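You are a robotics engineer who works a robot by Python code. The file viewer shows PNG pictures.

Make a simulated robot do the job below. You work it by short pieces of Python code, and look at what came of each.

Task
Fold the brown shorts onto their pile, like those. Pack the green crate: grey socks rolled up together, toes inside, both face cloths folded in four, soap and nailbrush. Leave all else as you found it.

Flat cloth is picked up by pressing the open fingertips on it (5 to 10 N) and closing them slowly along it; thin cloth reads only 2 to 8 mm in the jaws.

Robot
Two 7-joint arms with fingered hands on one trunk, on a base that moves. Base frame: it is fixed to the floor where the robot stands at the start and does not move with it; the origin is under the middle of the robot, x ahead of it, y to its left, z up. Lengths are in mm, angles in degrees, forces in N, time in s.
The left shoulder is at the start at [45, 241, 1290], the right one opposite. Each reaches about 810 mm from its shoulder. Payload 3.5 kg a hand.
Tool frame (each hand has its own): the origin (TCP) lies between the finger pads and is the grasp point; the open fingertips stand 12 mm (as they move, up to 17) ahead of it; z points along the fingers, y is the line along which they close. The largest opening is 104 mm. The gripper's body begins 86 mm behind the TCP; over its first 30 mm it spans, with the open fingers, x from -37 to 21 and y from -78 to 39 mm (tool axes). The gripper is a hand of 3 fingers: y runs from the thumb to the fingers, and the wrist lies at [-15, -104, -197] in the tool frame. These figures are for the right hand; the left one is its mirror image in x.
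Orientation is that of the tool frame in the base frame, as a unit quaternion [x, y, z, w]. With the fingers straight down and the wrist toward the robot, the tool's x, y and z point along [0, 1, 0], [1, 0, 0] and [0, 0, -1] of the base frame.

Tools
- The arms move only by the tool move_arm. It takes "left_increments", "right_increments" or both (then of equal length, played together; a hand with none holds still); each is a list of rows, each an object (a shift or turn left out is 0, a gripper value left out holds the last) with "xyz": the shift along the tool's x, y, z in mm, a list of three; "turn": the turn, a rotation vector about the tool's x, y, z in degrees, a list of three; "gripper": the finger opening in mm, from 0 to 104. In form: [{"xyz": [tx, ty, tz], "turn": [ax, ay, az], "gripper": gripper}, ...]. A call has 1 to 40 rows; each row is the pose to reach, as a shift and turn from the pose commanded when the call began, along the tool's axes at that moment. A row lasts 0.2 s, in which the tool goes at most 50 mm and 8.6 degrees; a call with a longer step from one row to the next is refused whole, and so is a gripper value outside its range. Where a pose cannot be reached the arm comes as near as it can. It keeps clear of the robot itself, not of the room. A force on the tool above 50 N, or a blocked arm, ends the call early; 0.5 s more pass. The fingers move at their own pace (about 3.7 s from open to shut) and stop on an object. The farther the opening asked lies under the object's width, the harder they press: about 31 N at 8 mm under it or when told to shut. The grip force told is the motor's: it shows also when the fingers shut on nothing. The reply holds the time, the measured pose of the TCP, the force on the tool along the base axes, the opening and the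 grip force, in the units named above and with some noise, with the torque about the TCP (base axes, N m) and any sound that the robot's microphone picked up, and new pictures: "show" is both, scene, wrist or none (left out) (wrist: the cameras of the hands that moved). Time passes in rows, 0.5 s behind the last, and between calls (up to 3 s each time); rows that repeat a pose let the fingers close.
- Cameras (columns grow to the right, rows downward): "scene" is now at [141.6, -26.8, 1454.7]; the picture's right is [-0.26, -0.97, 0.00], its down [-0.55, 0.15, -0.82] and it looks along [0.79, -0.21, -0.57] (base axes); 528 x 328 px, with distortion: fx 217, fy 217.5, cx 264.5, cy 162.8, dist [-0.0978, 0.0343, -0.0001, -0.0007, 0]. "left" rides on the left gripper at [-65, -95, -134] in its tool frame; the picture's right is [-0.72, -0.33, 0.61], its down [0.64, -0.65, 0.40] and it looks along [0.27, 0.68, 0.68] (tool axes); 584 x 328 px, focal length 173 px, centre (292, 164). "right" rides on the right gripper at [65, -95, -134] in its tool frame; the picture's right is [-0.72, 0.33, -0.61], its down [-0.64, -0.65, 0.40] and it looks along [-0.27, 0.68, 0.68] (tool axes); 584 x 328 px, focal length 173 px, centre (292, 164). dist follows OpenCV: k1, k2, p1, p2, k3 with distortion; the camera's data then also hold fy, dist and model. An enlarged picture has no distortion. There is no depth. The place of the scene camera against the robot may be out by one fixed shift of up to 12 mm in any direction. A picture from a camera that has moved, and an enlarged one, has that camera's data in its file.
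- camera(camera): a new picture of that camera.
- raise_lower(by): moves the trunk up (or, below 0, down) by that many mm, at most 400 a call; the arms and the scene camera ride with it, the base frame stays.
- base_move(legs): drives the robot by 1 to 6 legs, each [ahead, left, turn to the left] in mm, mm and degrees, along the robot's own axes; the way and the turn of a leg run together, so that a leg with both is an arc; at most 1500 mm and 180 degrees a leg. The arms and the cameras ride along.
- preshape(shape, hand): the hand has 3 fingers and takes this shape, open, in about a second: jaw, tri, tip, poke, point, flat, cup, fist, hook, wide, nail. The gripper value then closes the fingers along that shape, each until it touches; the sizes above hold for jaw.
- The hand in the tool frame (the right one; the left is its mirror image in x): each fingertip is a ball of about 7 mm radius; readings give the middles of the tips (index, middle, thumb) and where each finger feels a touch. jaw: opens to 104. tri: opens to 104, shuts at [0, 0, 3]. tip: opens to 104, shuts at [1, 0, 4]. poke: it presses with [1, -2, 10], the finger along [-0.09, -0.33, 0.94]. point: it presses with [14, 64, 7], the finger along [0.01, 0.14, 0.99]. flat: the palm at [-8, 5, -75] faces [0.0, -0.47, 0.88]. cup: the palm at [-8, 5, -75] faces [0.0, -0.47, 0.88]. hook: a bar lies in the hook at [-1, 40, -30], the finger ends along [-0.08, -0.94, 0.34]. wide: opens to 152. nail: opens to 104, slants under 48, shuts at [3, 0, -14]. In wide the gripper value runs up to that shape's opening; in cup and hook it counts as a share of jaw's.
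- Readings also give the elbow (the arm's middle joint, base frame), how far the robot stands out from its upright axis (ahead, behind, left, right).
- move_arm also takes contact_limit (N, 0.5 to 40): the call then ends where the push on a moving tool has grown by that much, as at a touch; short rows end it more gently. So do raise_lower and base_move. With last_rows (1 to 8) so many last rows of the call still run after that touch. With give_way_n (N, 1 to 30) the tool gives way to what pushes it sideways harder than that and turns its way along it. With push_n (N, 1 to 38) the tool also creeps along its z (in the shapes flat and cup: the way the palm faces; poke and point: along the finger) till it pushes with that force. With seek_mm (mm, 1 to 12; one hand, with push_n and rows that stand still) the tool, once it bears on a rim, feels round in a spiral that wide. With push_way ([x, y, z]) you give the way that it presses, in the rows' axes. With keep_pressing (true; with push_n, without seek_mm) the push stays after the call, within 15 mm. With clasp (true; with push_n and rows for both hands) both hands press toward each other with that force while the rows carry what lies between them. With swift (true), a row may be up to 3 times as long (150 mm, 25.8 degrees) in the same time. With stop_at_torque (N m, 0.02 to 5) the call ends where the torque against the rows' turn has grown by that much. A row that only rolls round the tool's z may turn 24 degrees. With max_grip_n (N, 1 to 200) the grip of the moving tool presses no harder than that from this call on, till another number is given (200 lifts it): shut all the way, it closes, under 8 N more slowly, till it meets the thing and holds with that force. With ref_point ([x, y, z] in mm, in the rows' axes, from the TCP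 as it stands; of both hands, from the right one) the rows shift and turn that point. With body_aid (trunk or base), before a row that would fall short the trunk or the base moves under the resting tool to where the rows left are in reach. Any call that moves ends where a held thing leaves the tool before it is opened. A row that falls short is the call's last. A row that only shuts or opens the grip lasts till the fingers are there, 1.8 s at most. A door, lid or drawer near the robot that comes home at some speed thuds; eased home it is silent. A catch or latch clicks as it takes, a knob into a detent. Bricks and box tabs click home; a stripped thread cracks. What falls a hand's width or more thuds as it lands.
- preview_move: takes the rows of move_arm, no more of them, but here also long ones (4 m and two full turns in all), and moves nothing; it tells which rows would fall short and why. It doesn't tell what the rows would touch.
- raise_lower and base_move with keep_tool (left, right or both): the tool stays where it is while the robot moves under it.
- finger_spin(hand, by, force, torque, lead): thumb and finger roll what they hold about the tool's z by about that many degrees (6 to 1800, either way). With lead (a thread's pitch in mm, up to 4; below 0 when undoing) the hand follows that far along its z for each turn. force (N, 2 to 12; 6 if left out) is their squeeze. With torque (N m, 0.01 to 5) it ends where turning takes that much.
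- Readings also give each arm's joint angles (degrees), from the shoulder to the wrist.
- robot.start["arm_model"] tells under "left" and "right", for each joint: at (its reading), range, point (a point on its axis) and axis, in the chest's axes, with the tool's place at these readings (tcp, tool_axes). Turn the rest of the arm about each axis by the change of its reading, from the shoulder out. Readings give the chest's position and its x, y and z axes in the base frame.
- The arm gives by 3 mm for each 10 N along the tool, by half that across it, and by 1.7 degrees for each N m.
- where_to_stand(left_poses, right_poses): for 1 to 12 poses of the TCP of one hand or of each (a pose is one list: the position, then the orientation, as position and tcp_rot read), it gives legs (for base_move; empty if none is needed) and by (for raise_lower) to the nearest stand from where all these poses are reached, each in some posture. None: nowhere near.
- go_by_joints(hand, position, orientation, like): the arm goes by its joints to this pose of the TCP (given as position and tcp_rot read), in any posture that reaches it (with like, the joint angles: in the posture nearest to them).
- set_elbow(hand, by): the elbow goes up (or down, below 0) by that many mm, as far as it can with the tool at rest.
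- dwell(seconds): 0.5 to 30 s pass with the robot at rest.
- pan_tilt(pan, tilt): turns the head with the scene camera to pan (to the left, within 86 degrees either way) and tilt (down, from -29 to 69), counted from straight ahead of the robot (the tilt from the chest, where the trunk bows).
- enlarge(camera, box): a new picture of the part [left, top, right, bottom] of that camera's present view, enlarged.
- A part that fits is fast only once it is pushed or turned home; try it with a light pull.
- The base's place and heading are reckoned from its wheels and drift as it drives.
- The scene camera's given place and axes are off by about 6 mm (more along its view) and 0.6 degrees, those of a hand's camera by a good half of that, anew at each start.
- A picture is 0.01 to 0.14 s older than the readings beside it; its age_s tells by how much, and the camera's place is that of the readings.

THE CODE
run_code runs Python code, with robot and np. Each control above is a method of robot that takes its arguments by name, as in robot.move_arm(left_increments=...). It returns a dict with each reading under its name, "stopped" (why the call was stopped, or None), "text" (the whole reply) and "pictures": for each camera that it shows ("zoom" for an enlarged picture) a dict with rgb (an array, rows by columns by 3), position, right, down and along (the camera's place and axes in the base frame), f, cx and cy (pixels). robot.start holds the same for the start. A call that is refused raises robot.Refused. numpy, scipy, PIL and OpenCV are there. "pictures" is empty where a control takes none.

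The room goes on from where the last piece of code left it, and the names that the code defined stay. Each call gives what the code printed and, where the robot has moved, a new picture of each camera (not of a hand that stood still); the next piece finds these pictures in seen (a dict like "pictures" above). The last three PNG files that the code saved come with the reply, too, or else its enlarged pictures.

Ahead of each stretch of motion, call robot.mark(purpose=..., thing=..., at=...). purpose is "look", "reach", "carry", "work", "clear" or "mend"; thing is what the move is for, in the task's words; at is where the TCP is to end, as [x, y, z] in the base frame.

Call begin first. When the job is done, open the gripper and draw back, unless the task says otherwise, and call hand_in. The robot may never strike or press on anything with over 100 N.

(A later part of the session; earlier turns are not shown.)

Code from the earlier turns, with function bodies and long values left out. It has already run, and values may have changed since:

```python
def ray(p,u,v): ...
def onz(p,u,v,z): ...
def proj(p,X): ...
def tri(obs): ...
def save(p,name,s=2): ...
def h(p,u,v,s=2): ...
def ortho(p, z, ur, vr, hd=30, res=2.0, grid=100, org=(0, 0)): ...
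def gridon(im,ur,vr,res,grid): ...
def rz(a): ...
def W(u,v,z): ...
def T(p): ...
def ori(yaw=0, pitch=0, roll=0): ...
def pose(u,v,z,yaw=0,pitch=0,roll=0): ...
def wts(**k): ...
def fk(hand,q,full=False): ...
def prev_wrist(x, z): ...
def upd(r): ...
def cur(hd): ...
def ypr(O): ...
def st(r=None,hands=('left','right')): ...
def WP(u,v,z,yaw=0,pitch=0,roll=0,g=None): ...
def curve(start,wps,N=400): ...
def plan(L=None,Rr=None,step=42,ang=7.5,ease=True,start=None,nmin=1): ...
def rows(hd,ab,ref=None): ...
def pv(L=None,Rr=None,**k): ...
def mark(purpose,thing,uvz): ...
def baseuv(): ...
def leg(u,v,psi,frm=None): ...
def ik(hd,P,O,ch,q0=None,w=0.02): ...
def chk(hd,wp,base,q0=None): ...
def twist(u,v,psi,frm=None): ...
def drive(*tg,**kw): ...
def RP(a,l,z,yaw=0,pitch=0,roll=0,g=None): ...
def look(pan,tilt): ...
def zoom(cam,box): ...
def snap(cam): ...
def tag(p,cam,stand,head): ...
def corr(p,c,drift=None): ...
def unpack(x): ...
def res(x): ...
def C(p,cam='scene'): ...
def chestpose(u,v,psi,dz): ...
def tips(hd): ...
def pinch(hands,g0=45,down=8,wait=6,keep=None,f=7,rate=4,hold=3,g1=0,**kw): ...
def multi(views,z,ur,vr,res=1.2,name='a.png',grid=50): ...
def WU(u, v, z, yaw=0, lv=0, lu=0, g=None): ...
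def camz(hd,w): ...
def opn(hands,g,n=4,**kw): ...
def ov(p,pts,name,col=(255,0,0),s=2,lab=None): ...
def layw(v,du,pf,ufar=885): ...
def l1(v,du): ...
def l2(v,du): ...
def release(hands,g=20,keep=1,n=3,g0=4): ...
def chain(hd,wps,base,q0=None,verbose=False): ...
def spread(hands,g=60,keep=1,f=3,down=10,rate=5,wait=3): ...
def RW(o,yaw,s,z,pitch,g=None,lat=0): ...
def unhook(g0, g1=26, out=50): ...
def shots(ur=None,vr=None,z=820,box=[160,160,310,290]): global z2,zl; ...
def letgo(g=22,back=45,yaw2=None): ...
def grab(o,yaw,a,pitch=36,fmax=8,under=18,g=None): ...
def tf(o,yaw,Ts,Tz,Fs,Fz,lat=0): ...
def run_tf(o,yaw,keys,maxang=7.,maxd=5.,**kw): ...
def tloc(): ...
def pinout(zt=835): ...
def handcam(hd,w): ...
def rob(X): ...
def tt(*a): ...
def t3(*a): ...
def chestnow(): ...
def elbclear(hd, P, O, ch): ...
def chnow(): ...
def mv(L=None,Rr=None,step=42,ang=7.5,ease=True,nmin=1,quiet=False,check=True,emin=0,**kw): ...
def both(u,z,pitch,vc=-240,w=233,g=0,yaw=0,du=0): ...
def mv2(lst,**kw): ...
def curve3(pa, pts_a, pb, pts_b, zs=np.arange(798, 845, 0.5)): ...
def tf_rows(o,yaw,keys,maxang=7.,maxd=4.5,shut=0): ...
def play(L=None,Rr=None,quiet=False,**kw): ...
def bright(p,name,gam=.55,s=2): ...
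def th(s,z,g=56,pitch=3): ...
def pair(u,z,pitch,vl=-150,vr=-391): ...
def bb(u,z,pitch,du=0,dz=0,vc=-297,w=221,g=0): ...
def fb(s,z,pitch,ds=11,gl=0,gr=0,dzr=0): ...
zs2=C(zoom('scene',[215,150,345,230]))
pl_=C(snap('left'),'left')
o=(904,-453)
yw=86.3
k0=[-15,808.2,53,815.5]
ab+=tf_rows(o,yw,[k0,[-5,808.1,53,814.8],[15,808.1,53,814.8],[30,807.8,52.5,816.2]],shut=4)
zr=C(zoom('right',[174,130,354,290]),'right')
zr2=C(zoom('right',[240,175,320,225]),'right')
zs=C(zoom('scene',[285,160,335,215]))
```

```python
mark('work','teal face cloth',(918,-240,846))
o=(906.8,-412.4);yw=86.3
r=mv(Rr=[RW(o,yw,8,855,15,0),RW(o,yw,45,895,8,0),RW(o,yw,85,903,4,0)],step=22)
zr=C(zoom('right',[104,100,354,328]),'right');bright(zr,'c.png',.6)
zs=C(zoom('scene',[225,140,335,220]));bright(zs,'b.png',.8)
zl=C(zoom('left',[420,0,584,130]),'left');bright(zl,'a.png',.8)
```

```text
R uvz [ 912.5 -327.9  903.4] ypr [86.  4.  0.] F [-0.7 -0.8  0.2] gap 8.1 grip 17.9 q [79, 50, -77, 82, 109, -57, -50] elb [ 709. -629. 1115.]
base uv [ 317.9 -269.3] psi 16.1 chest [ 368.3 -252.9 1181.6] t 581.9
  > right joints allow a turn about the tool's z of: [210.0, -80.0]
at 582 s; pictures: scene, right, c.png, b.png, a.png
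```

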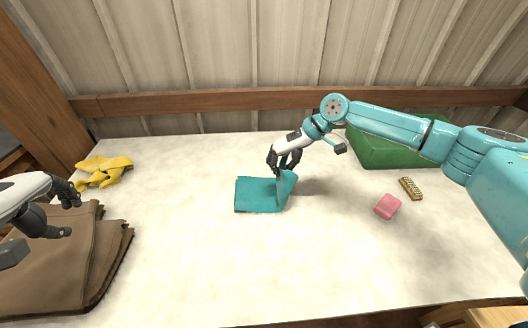

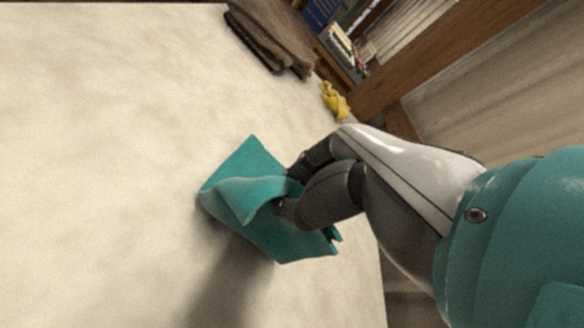

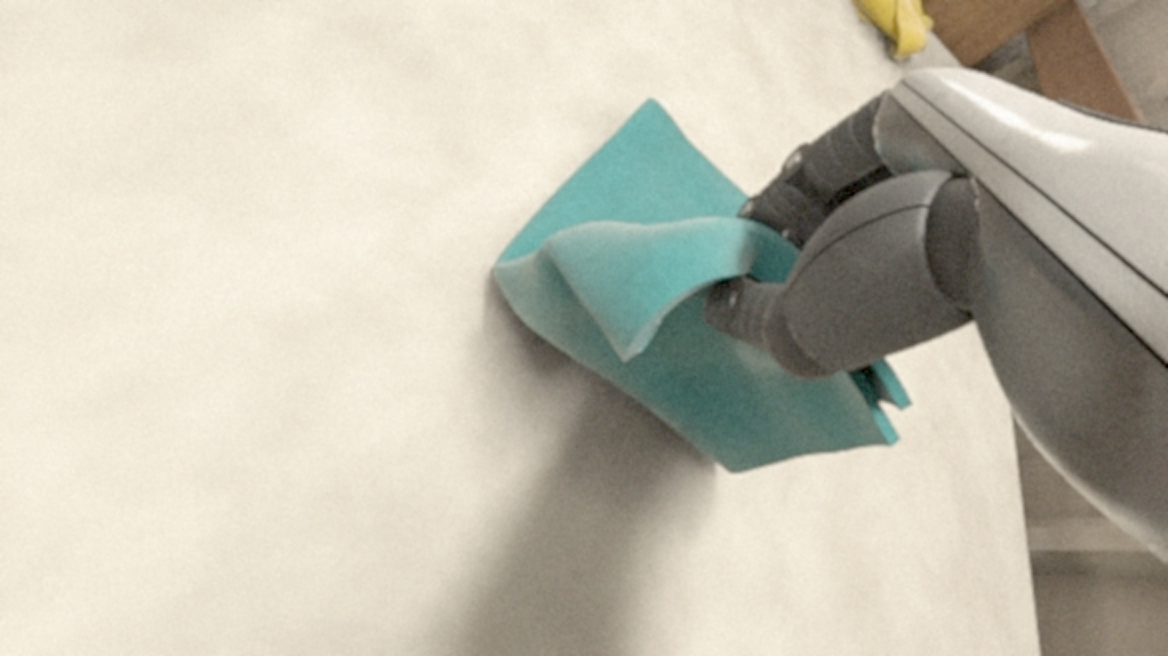

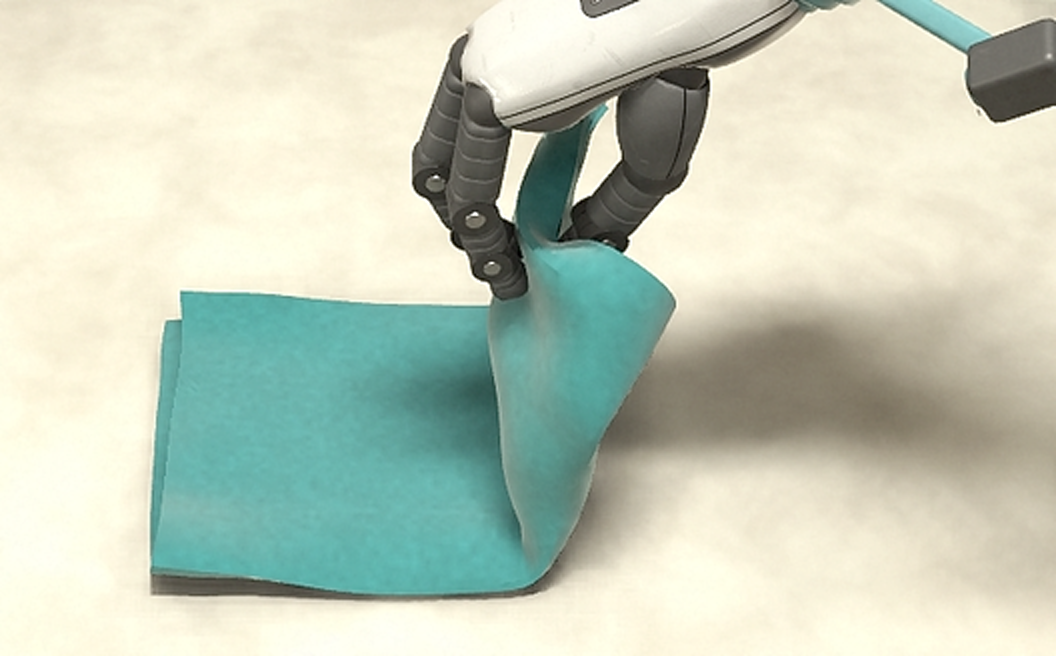

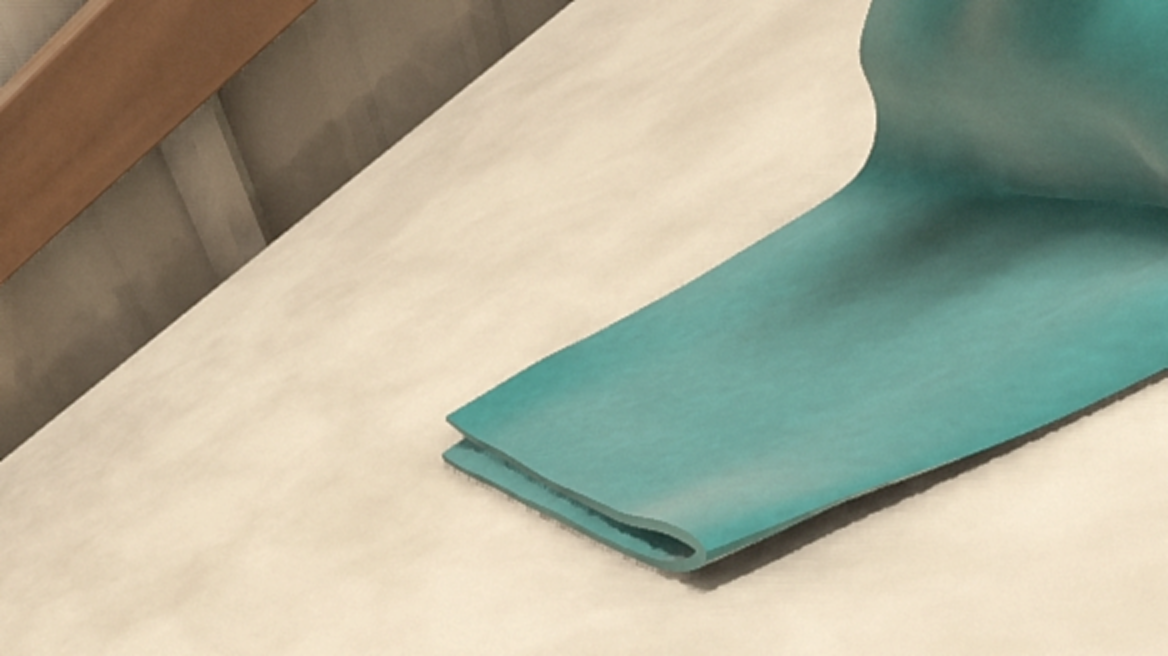

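```python
print('far L bottom',T(onz(*h(zs,163,322),804)),'near L',T(onz(*h(zs,152,570),812)),'near fold',T(onz(*h(zs,400,595),806)))
r=mv(Rr=[RW(o,yw,128,880,-2,0),RW(o,yw,157,848,-6,0)],step=22)
zr=C(zoom('right',[104,100,354,328]),'right');bright(zr,'c.png',.6)
zs=C(zoom('scene',[220,150,310,220]));bright(zs,'b.png',.8)
zl=C(zoom('left',[420,0,584,130]),'left');bright(zl,'a.png',.8)
```

```text
far L bottom [ 980.2 -188.3  804. ] near L [ 851.4 -188.1  812. ] near fold [ 838.7 -275.8  806. ]
R uvz [ 916.3 -255.8  846.7] ypr [87. -6.  0.] F [-0.2  0.7  0.3] gap 8.1 grip 17.7 q [82, 33, -85, 70, 98, -56, -40] elb [ 740. -542. 1103.]
base uv [ 317.9 -269.3] psi 16.1 chest [ 368.6 -252.9 1181. ] t 584.0
  > right joints allow a turn about the tool's z of: [170.0, -40.0]
at 584 s; pictures: scene, right, c.png, b.png, a.png
```

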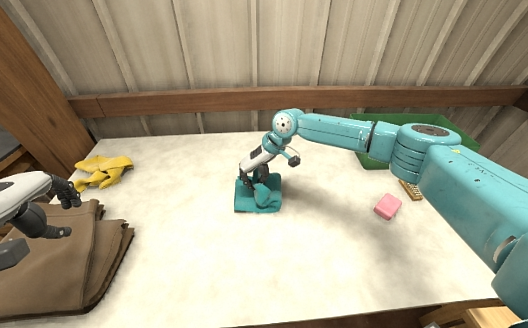

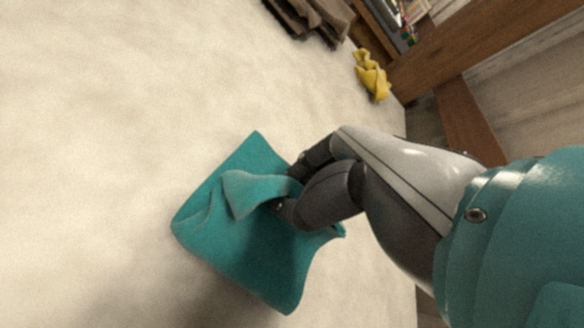

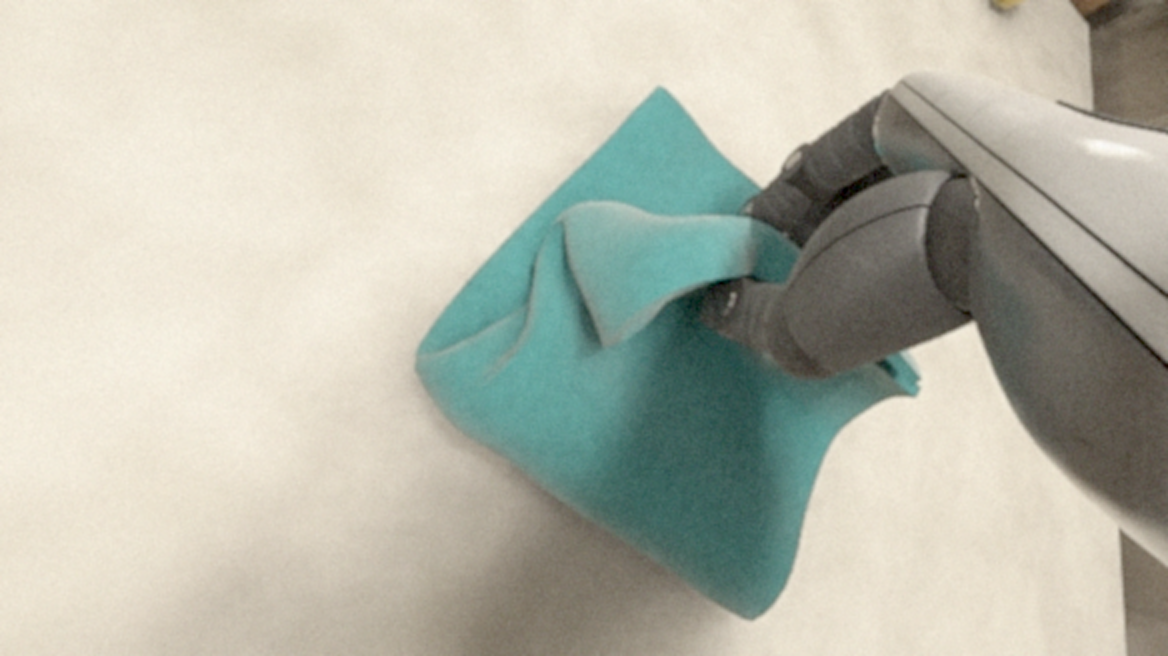

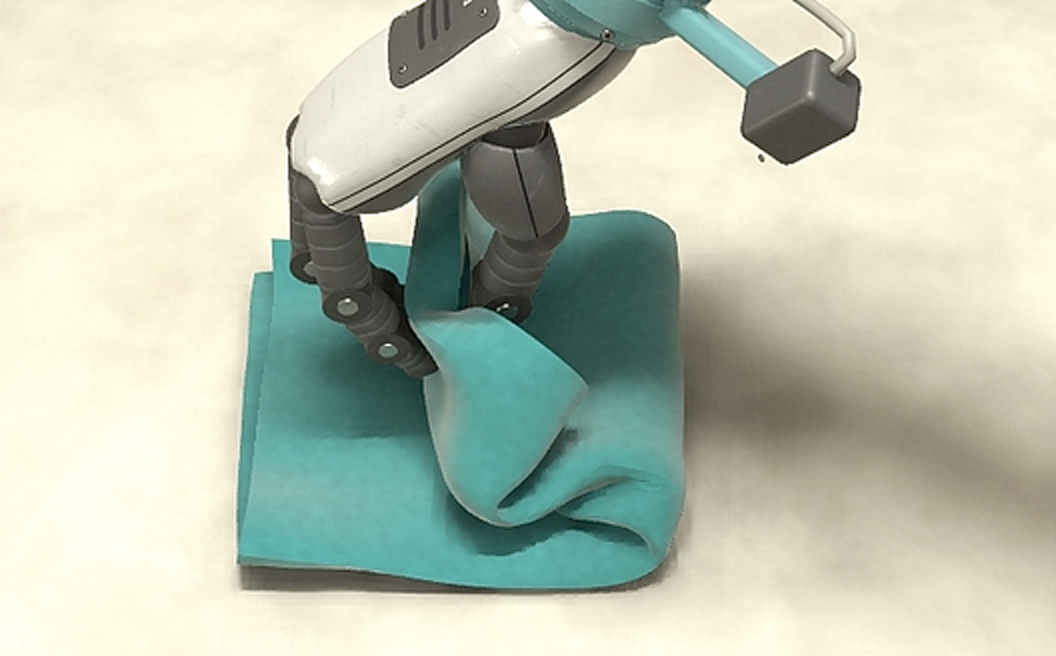

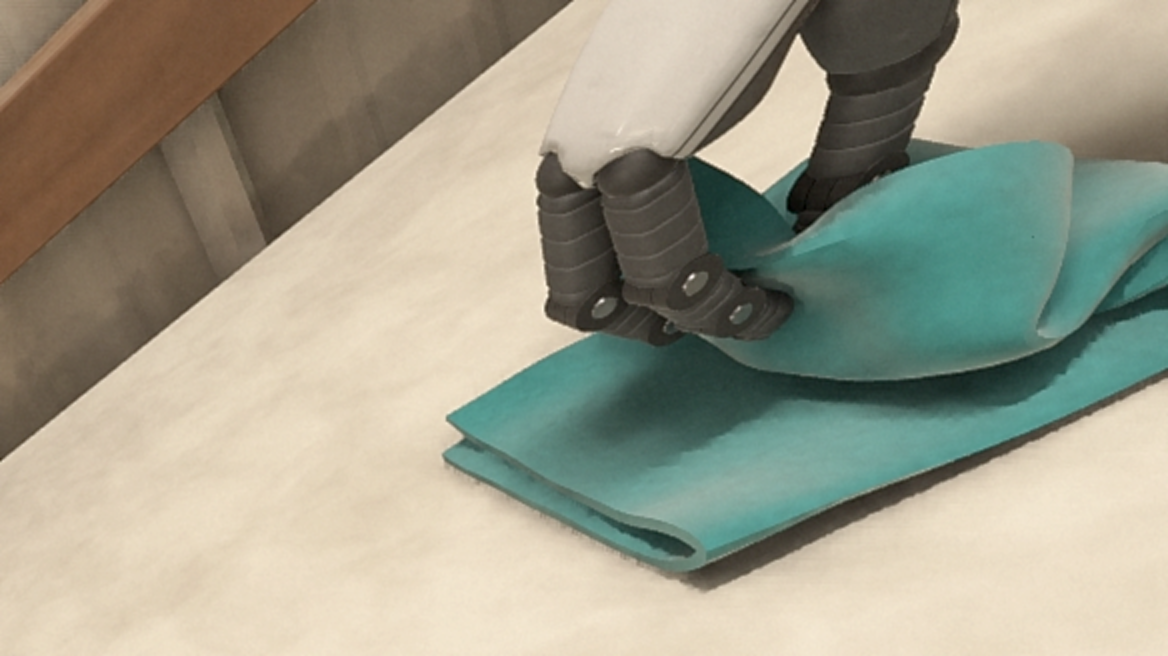

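```python
for px in [(678,260),(684,380),(686,480)]: print('fold',T(onz(*h(zs,*px),813)))
print('far fold',t3(h(zs,665,222),h(zr,752,615)),'near fold',t3(h(zs,660,565),h(zr,418,365)))
print('corner',t3(h(zs,587,388),h(zr,605,346),h(zl,1065,147)),'bend',t3(h(zs,500,522),h(zr,560,217),h(zl,1042,342)))
print('end mid',T(onz(*h(zs,243,420),804)))
```

```text
fold [ 968.1 -340.3  813. ]
fold [ 912.8 -335.1  813. ]
fold [ 871.3 -330.1  813. ]
far fold (array([ 982.4, -337.8,  817.6]), [0.6, 0.6]) near fold (array([ 848.7, -318.3,  800.5]), [1.2, 1.2])
corner (array([ 883. , -297.4,  854.1]), [4.5, 0.2, 4.6]) bend (array([ 853.5, -266.3,  826.1]), [4.2, 2.7, 1.8])
end mid [ 913.4 -186.9  804. ]
at 584 s; pictures: none, as the robot has not moved
```

```python
mark('work','teal face cloth',(920,-200,832))
ab=[RW(o,yw,168,844,-6,0),RW(o,yw,179,839,-6,0),RW(o,yw,185,833,-6,0)]
play(Rr=ab,quiet=True)
zs=C(zoom('scene',[220,150,310,220]));bright(zs,'b.png',.8)
zr=C(zoom('right',[104,100,354,328]),'right');bright(zr,'c.png',.6)
multi([zs],813,(820,1010),(-370,-160),res=.35,name='a.png',grid=20)
st(None,['right'])
```

```text
R uvz [ 918.6 -227.4  834.1] ypr [86. -6. -0.] F [-0.2  0.   0.7] gap 8.1 grip 17.6 q [81, 28, -85, 65, 97, -55, -41] elb [ 743. -515. 1094.]
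base uv [ 317.9 -269.3] psi 16.1 chest [ 368.3 -253.1 1181.1] t 585.1
at 585 s; pictures: scene, right, b.png, c.png, a.png
```

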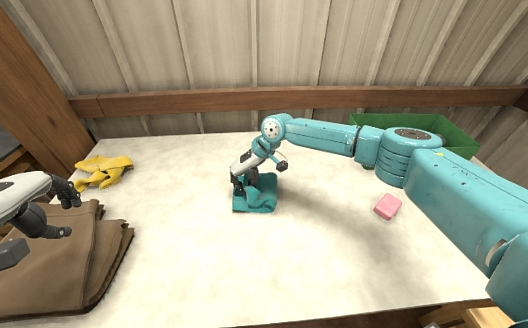

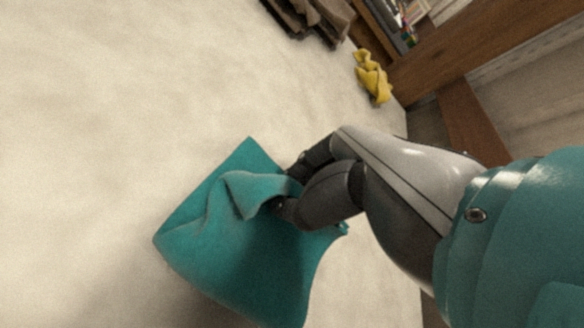

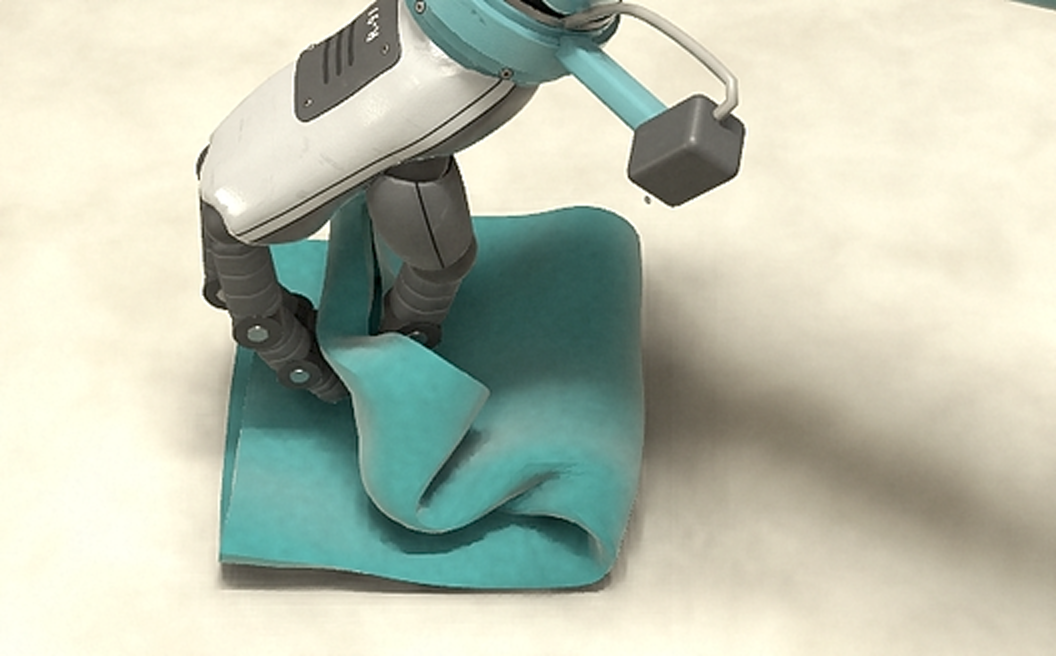

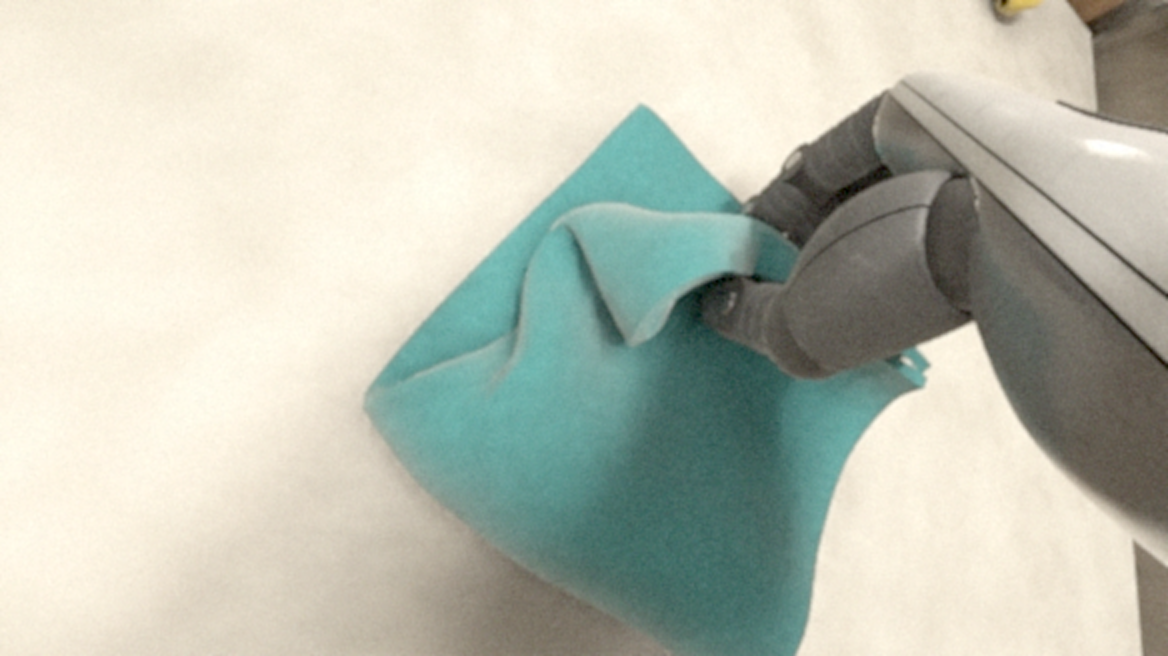

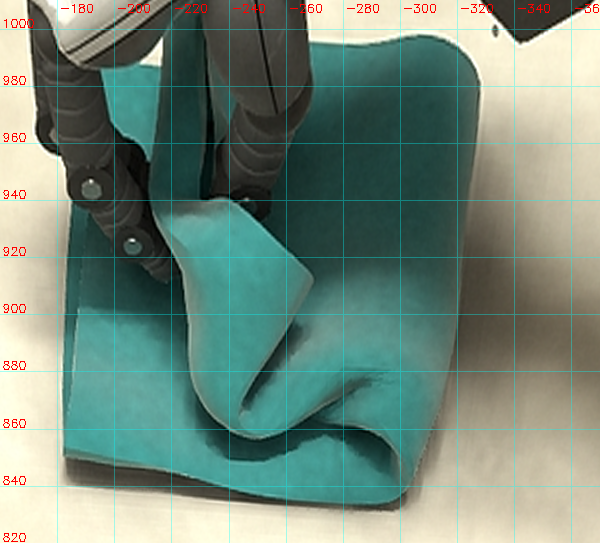

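```python
ab=[RW(o,yw,185+(g-8)/2,833,-6+6*min(g/40,1),g,2*min(g/40,1)) for g in (14,20,26,32,38,44,50,56,62,62)]
play(Rr=ab);print(tips('right'))
zs=C(zoom('scene',[215,150,305,220]));bright(zs,'b.png',.8)
zr=C(zoom('right',[104,100,354,328]),'right');bright(zr,'c.png',.6)
zl=C(zoom('left',[400,20,584,140]),'left');bright(zl,'a.png',.8)
```

```text
R uvz [ 918.9 -201.3  832.4] ypr [86. -0.  0.] F [-0.7  0.3  0.3] gap 61.1 grip 0.1 q [78, 26, -82, 63, 99, -51, -44] elb [ 740. -507. 1082.]
base uv [ 317.9 -269.3] psi 16.1 chest [ 368.5 -253.  1181. ] t 587.8
  > right joints allow a turn about the tool's z of: [150.0, -30.0]
[[ 915.7 -162.3  827.4]
 [ 932.7 -164.4  829.1]
 [ 917.1 -239.5  829.2]]
at 588 s; pictures: scene, right, b.png, c.png, a.png
```

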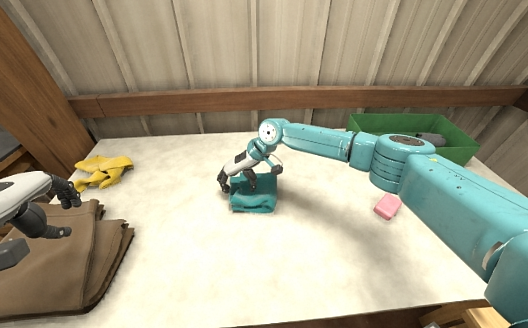

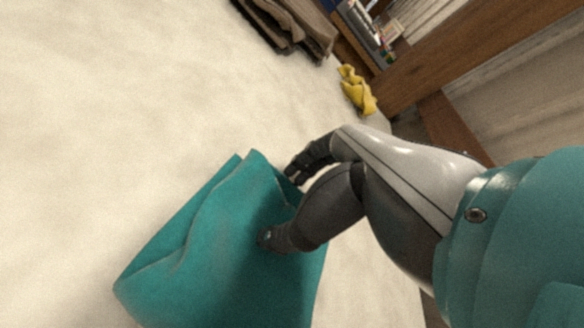

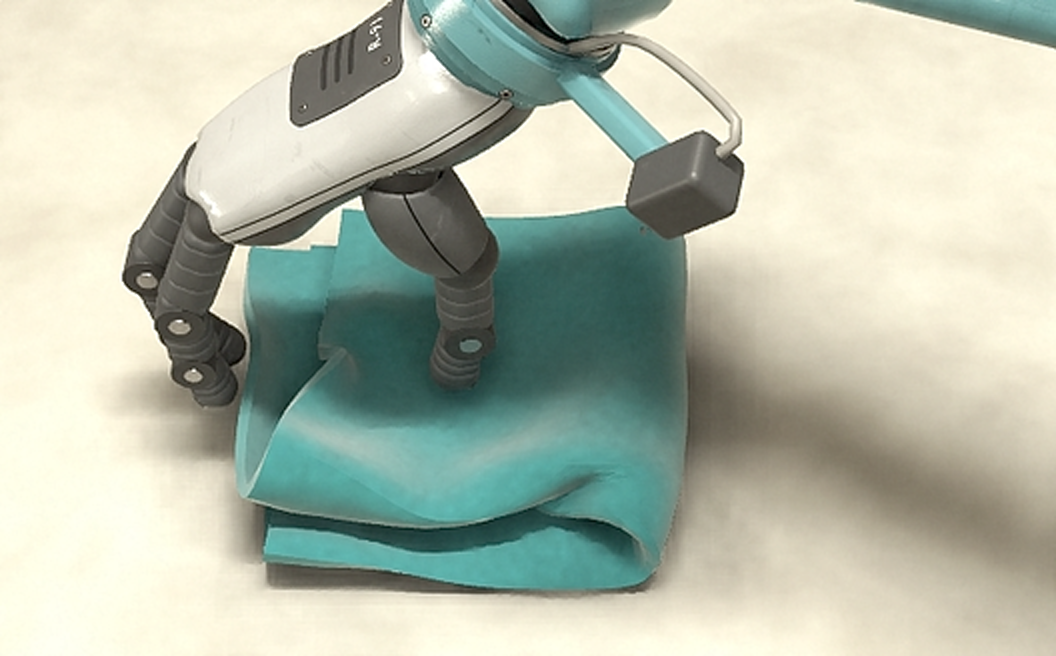

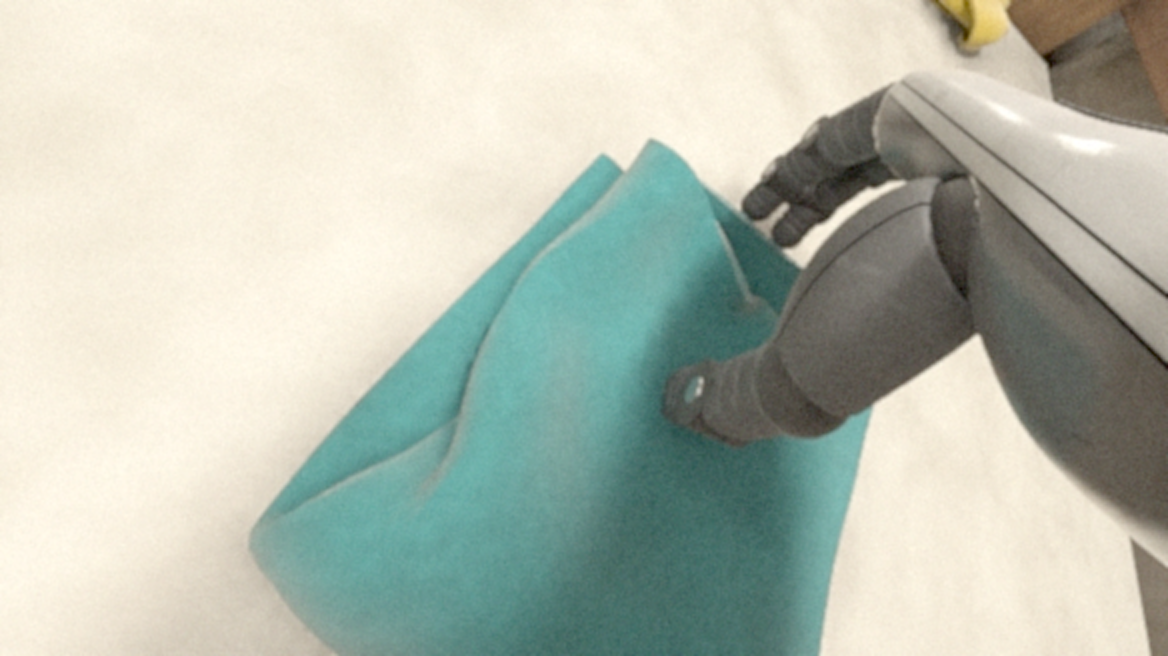

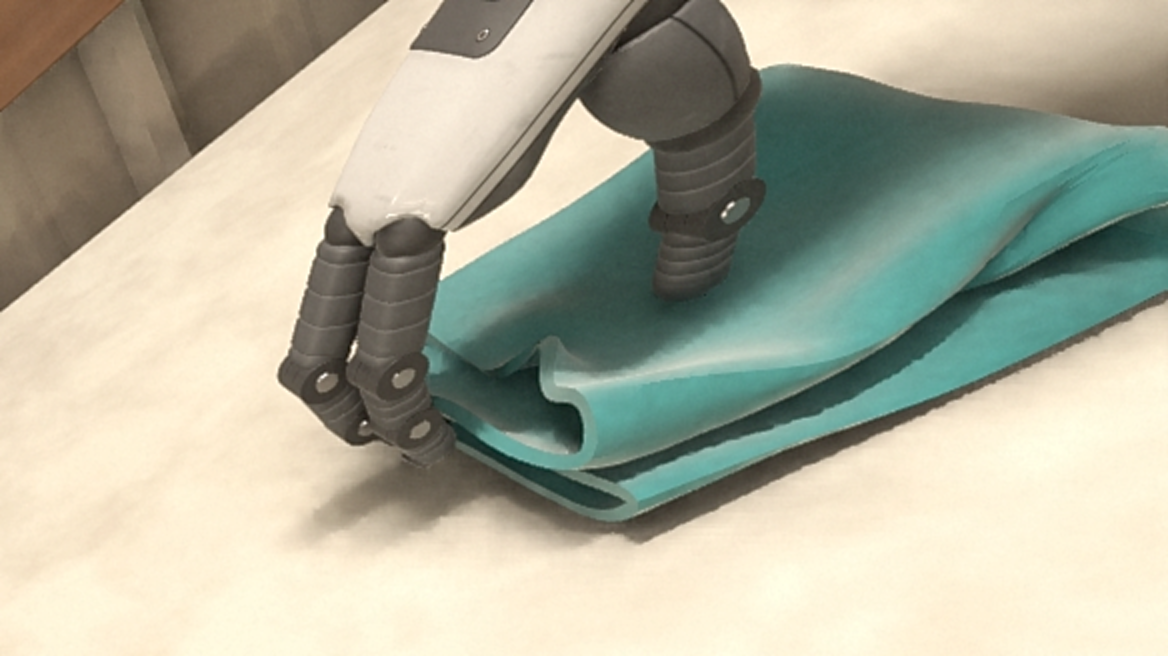

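```python
mark('clear','teal face cloth',(910,-345,880))
r=mv(Rr=[RW(o,yw,210,862,0,62,2),RW(o,yw,150,890,6,62),RW(o,yw,75,880,12,62)],step=30)
zs=C(zoom('scene',[215,150,305,220]));bright(zs,'b.png',.8)
zr=C(zoom('right',[174,60,384,260]),'right');bright(zr,'c.png',.6)
zl=C(zoom('left',[400,20,584,140]),'left');bright(zl,'a.png',.8)
```

```text
R uvz [ 912.1 -337.4  879.8] ypr [86. 12.  0.] F [-0.4 -1.1  0.8] gap 61.4 grip 0.0 q [70, 53, -71, 80, 117, -52, -62] elb [ 692. -643. 1091.]
base uv [ 317.9 -269.3] psi 16.1 chest [ 368.3 -252.9 1181.6] t 589.6
  > right joints allow a turn about the tool's z of: [30.0, -110.0]
at 590 s; pictures: scene, right, b.png, c.png, a.png
```

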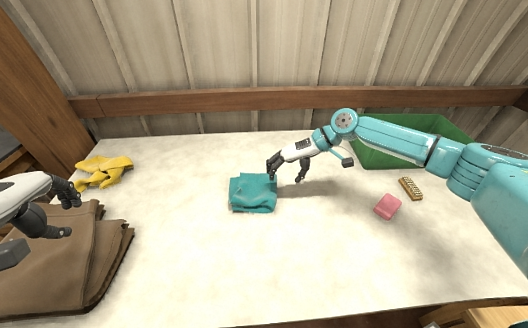

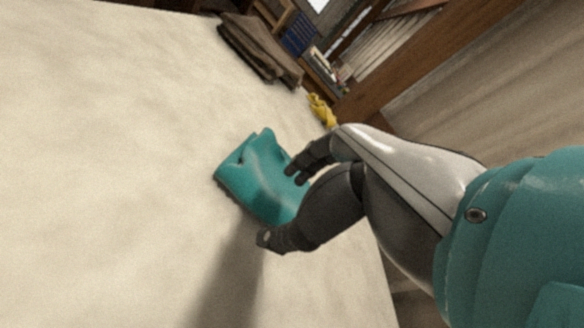

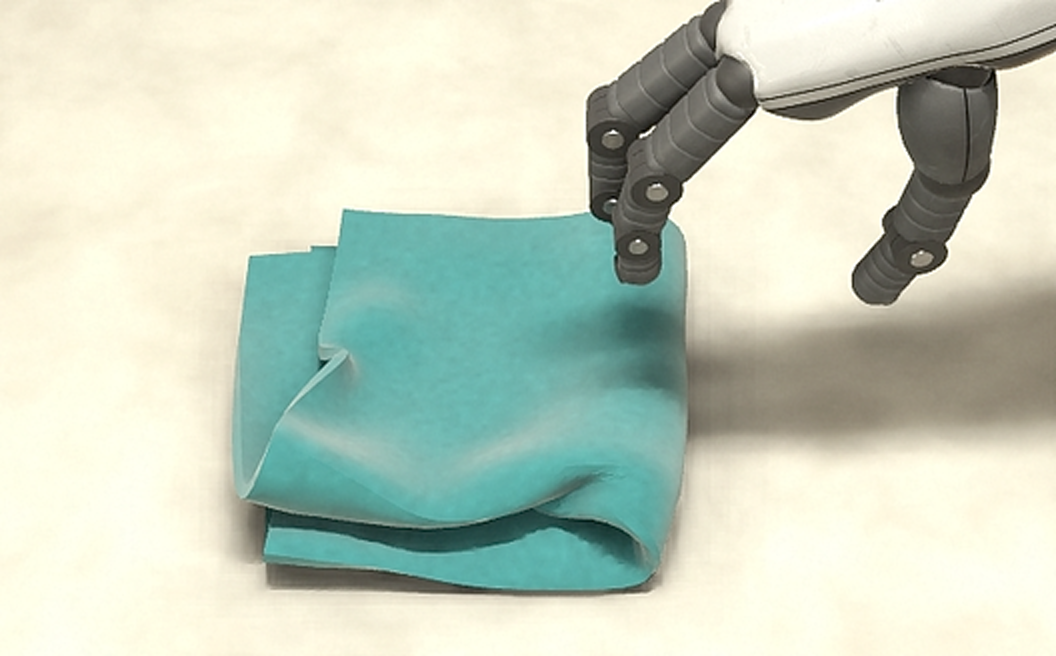

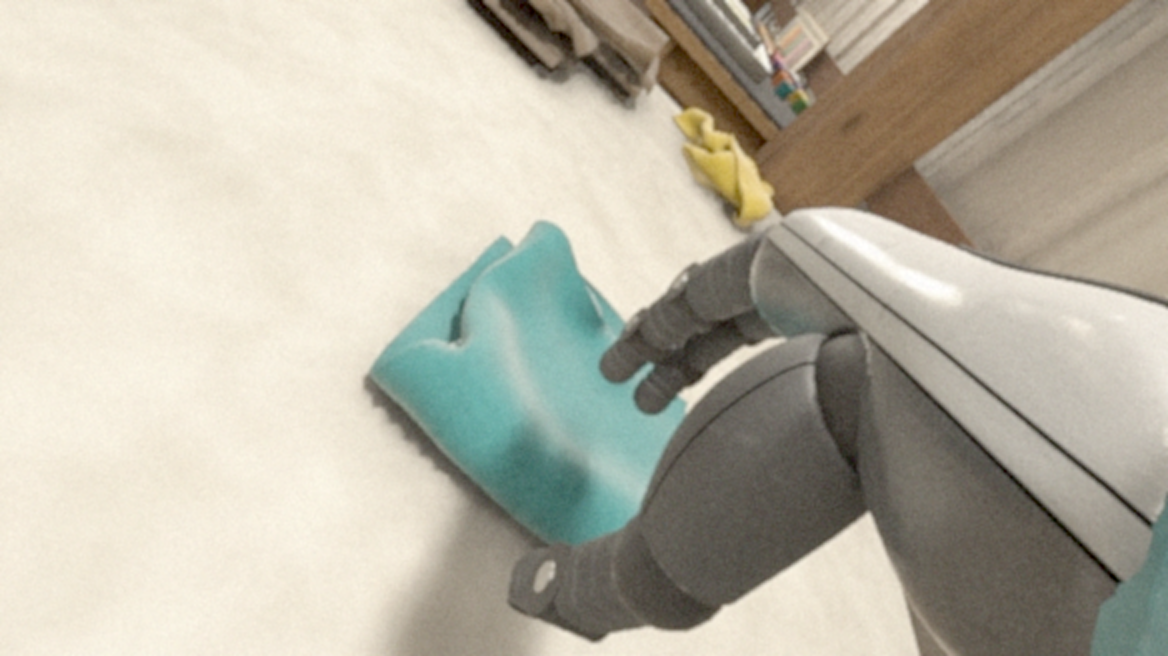

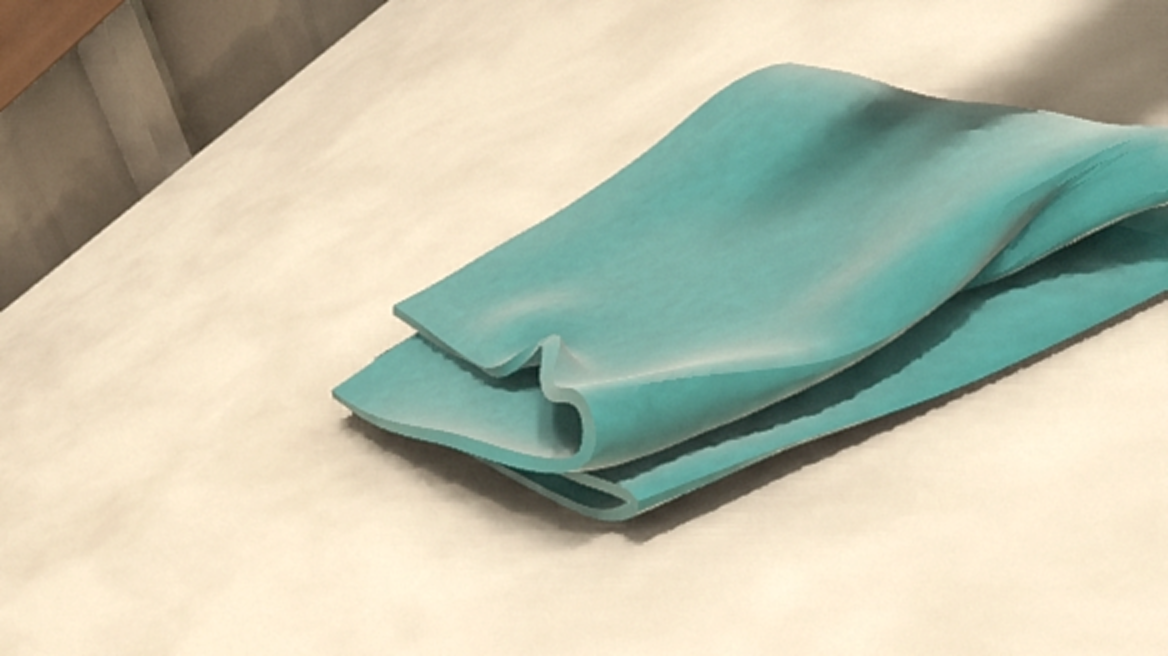

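```python
print('outer far',t3(h(zs,343,210),h(zl,396,305)))
print('inner far',t3(h(zs,249,256),h(zl,333,390)))
print('top near',t3(h(zs,247,497),h(zl,590,450),h(zr,542,222)))
print('bot near',t3(h(zs,264,556),h(zl,637,503),h(zr,503,237)))
print('kink',t3(h(zs,345,352),h(zl,552,338)))
print('fold near',t3(h(zs,655,575),h(zr,370,372)))
print('bulge far',t3(h(zs,640,212),h(zl,785,65)))
print('wrinkle',t3(h(zs,535,510),h(zl,965,290),h(zr,460,342)))
multi([zs,zr],812,(820,1010),(-370,-160),res=.37,name='a.png',grid=20)
```

```text
outer far (array([ 995.8, -204.5,  823.2]), [2.2, 2.2])
inner far (array([ 983.6, -170.6,  814.4]), [2.0, 2.0])
top near (array([ 865. , -176.3,  835.4]), [5.2, 1.8, 3.5])
bot near (array([ 855.8, -179.8,  814.8]), [3.8, 1.7, 2.2])
kink (array([ 921.4, -206.5,  830.9]), [2.0, 2.0])
fold near (array([ 844.4, -300.9,  806.2]), [2.5, 2.5])
bulge far (array([ 972.8, -309.8,  835. ]), [0.0, 0.0])
wrinkle (array([ 867. , -265.1,  813.7]), [2.9, 1.5, 1.4])
at 590 s; pictures: a.png
```

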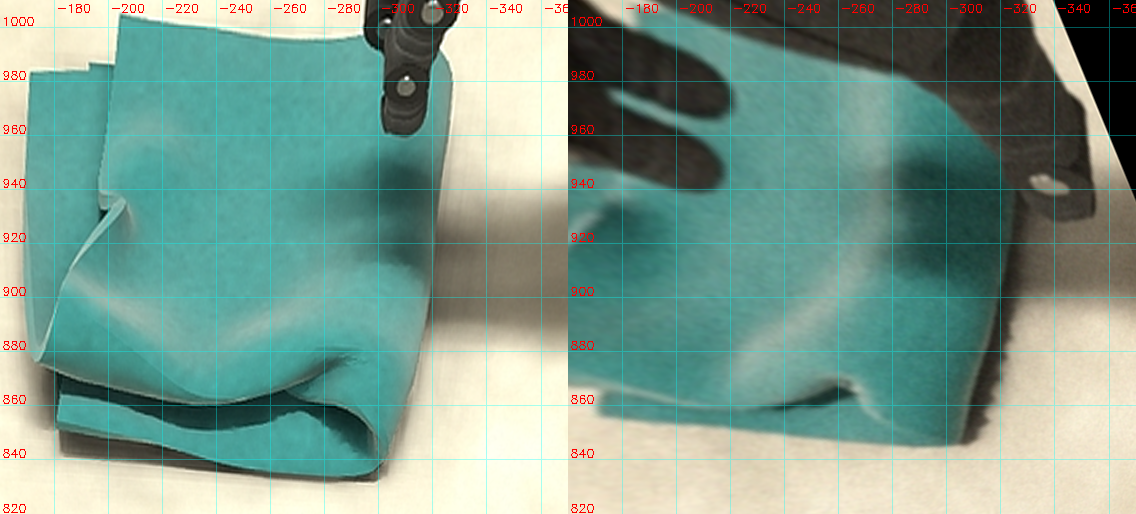

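```python
zs=C(zoom('scene',[262,105,372,190]));bright(zs,'b.png',.8)
```

```text
at 590 s; pictures: b.png
```

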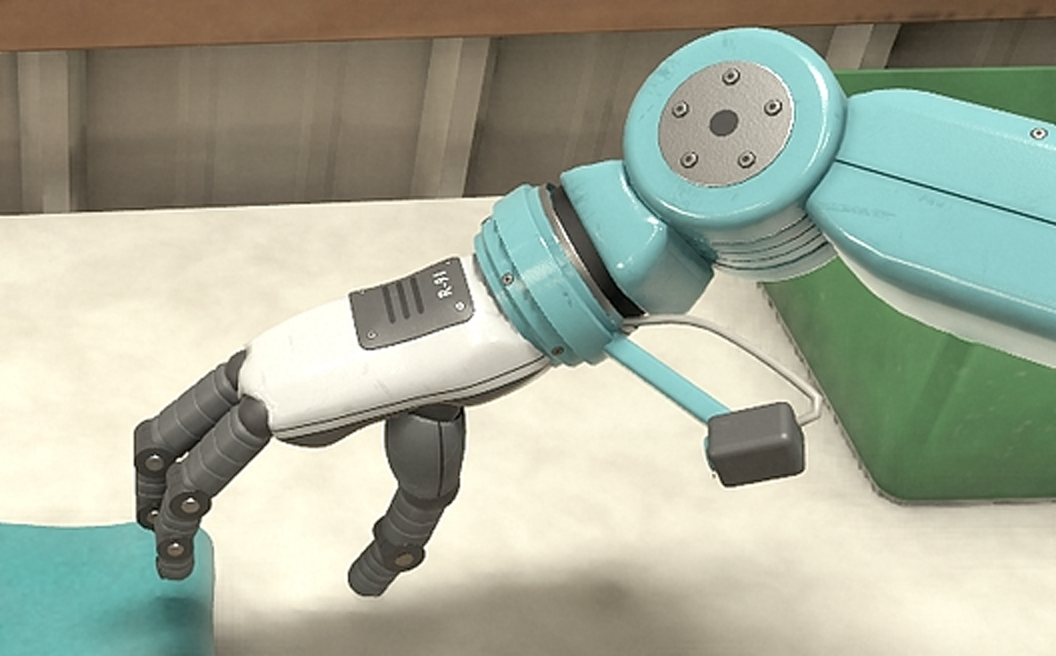

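```python
p0,O0=cur('right')
Om=O0 if isinstance(O0,np.ndarray) else O0.as_matrix()
def ontool(px,x):
    oo,d=ray(*h(zs,*px));oo=Om.T@(oo-p0);d=Om.T@d;return (oo+d*(x-oo[0])/d[0]).round(0)
pts={'tip':((380,595),0),'kn':((422,562),0),'t2':((447,503),0),'t3':((460,485),0),'t4':((466,425),0),'heel':((520,388),10),'heel2':((550,366),15),'ring':((600,358),25),'ring2':((630,322),15),'camF':((722,484),78),'camB':((803,474),78),'camB2':((800,430),78),'cable':((820,410),70)}
OUT={k:ontool(*v) for k,v in pts.items()}
for k,v in OUT.items(): print(k,v)
def rimclear(u,z,pitch):
    c,s=np.cos(np.radians(pitch)),np.sin(np.radians(pitch))
    return {k:(round(u+v[1]*c+v[2]*s),round(z+v[1]*s-v[2]*c)) for k,v in OUT.items()}
print(rimclear(1076,820,10));print(rimclear(1098,822,17));print(rimclear(1090,820,14))
```

```text
tip [ -0. -52.  17.]
kn [  0. -62.  -5.]
t2 [  0. -60. -37.]
t3 [  0. -62. -47.]
t4 [  0. -53. -76.]
heel [  10.  -61. -104.]
heel2 [  15.  -64. -120.]
ring [  25.  -74. -134.]
ring2 [  15.  -83. -143.]
camF [  78. -102. -132.]
camB [  78. -125. -142.]
camB2 [  78. -115. -158.]
cable [  70. -123. -161.]
{'tip': (1028, 794), 'kn': (1014, 814), 't2': (1010, 846), 't3': (1007, 856), 't4': (1011, 886), 'heel': (998, 912), 'heel2': (992, 927), 'ring': (980, 939), 'ring2': (969, 946), 'camF': (953, 932), 'camB': (928, 938), 'camB2': (935, 956), 'cable': (927, 957)}
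{'tip': (1053, 791), 'kn': (1037, 809), 't2': (1030, 840), 't3': (1025, 849), 't4': (1025, 879), 'heel': (1009, 904), 'heel2': (1002, 918), 'ring': (988, 929), 'ring2': (977, 934), 'camF': (962, 918), 'camB': (937, 921), 'camB2': (942, 939), 'cable': (933, 940)}
{'tip': (1044, 791), 'kn': (1029, 810), 't2': (1023, 841), 't3': (1018, 851), 't4': (1020, 881), 'heel': (1006, 906), 'heel2': (999, 921), 'ring': (986, 932), 'ring2': (975, 939), 'camF': (959, 923), 'camB': (934, 928), 'camB2': (940, 945), 'cable': (932, 946)}
at 590 s; pictures: none, as the robot has not moved
```

```python
o=(913,-320);yw=83
mark('reach','teal face cloth',(918,-276,820))
k0=[-13,808.4,56,825]
mv(Rr=[tf(o,yw,-15,838,55,853),tf(o,yw,-14,815,56,832)],step=26,quiet=True)
ab=[tf(o,yw,*k0)]+tf_rows(o,yw,[k0,[-9,808.1,56,820.5],[12,808.3,56,820],[24,810.5,56,820],[31,812.5,56,820]],shut=3)
play(Rr=ab,max_grip_n=11);print(tips('right'))
zs=C(zoom('scene',[215,150,305,220]));bright(zs,'b.png',.8)
zr=C(zoom('right',[174,100,384,300]),'right');bright(zr,'c.png',.6)
zl=C(zoom('left',[400,0,584,140]),'left');bright(zl,'a.png',.8)
```

```text
R uvz [ 919.  -279.   821.2] ypr [83. 16. -0.] F [-0.6 -2.4  3.8] gap 18.5 grip 11.5 q [63, 42, -69, 72, 115, -44, -66] elb [ 698. -601. 1048.]
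base uv [ 317.9 -269.3] psi 16.1 chest [ 368.  -253.1 1181.7] t 594.3
  > right joints allow a turn about the tool's z of: [20.0, -50.0]
[[ 915.8 -264.2  822.5]
 [ 932.4 -264.6  822.7]
 [ 917.8 -288.8  817.6]]
at 594 s; pictures: scene, right, b.png, c.png, a.png
```

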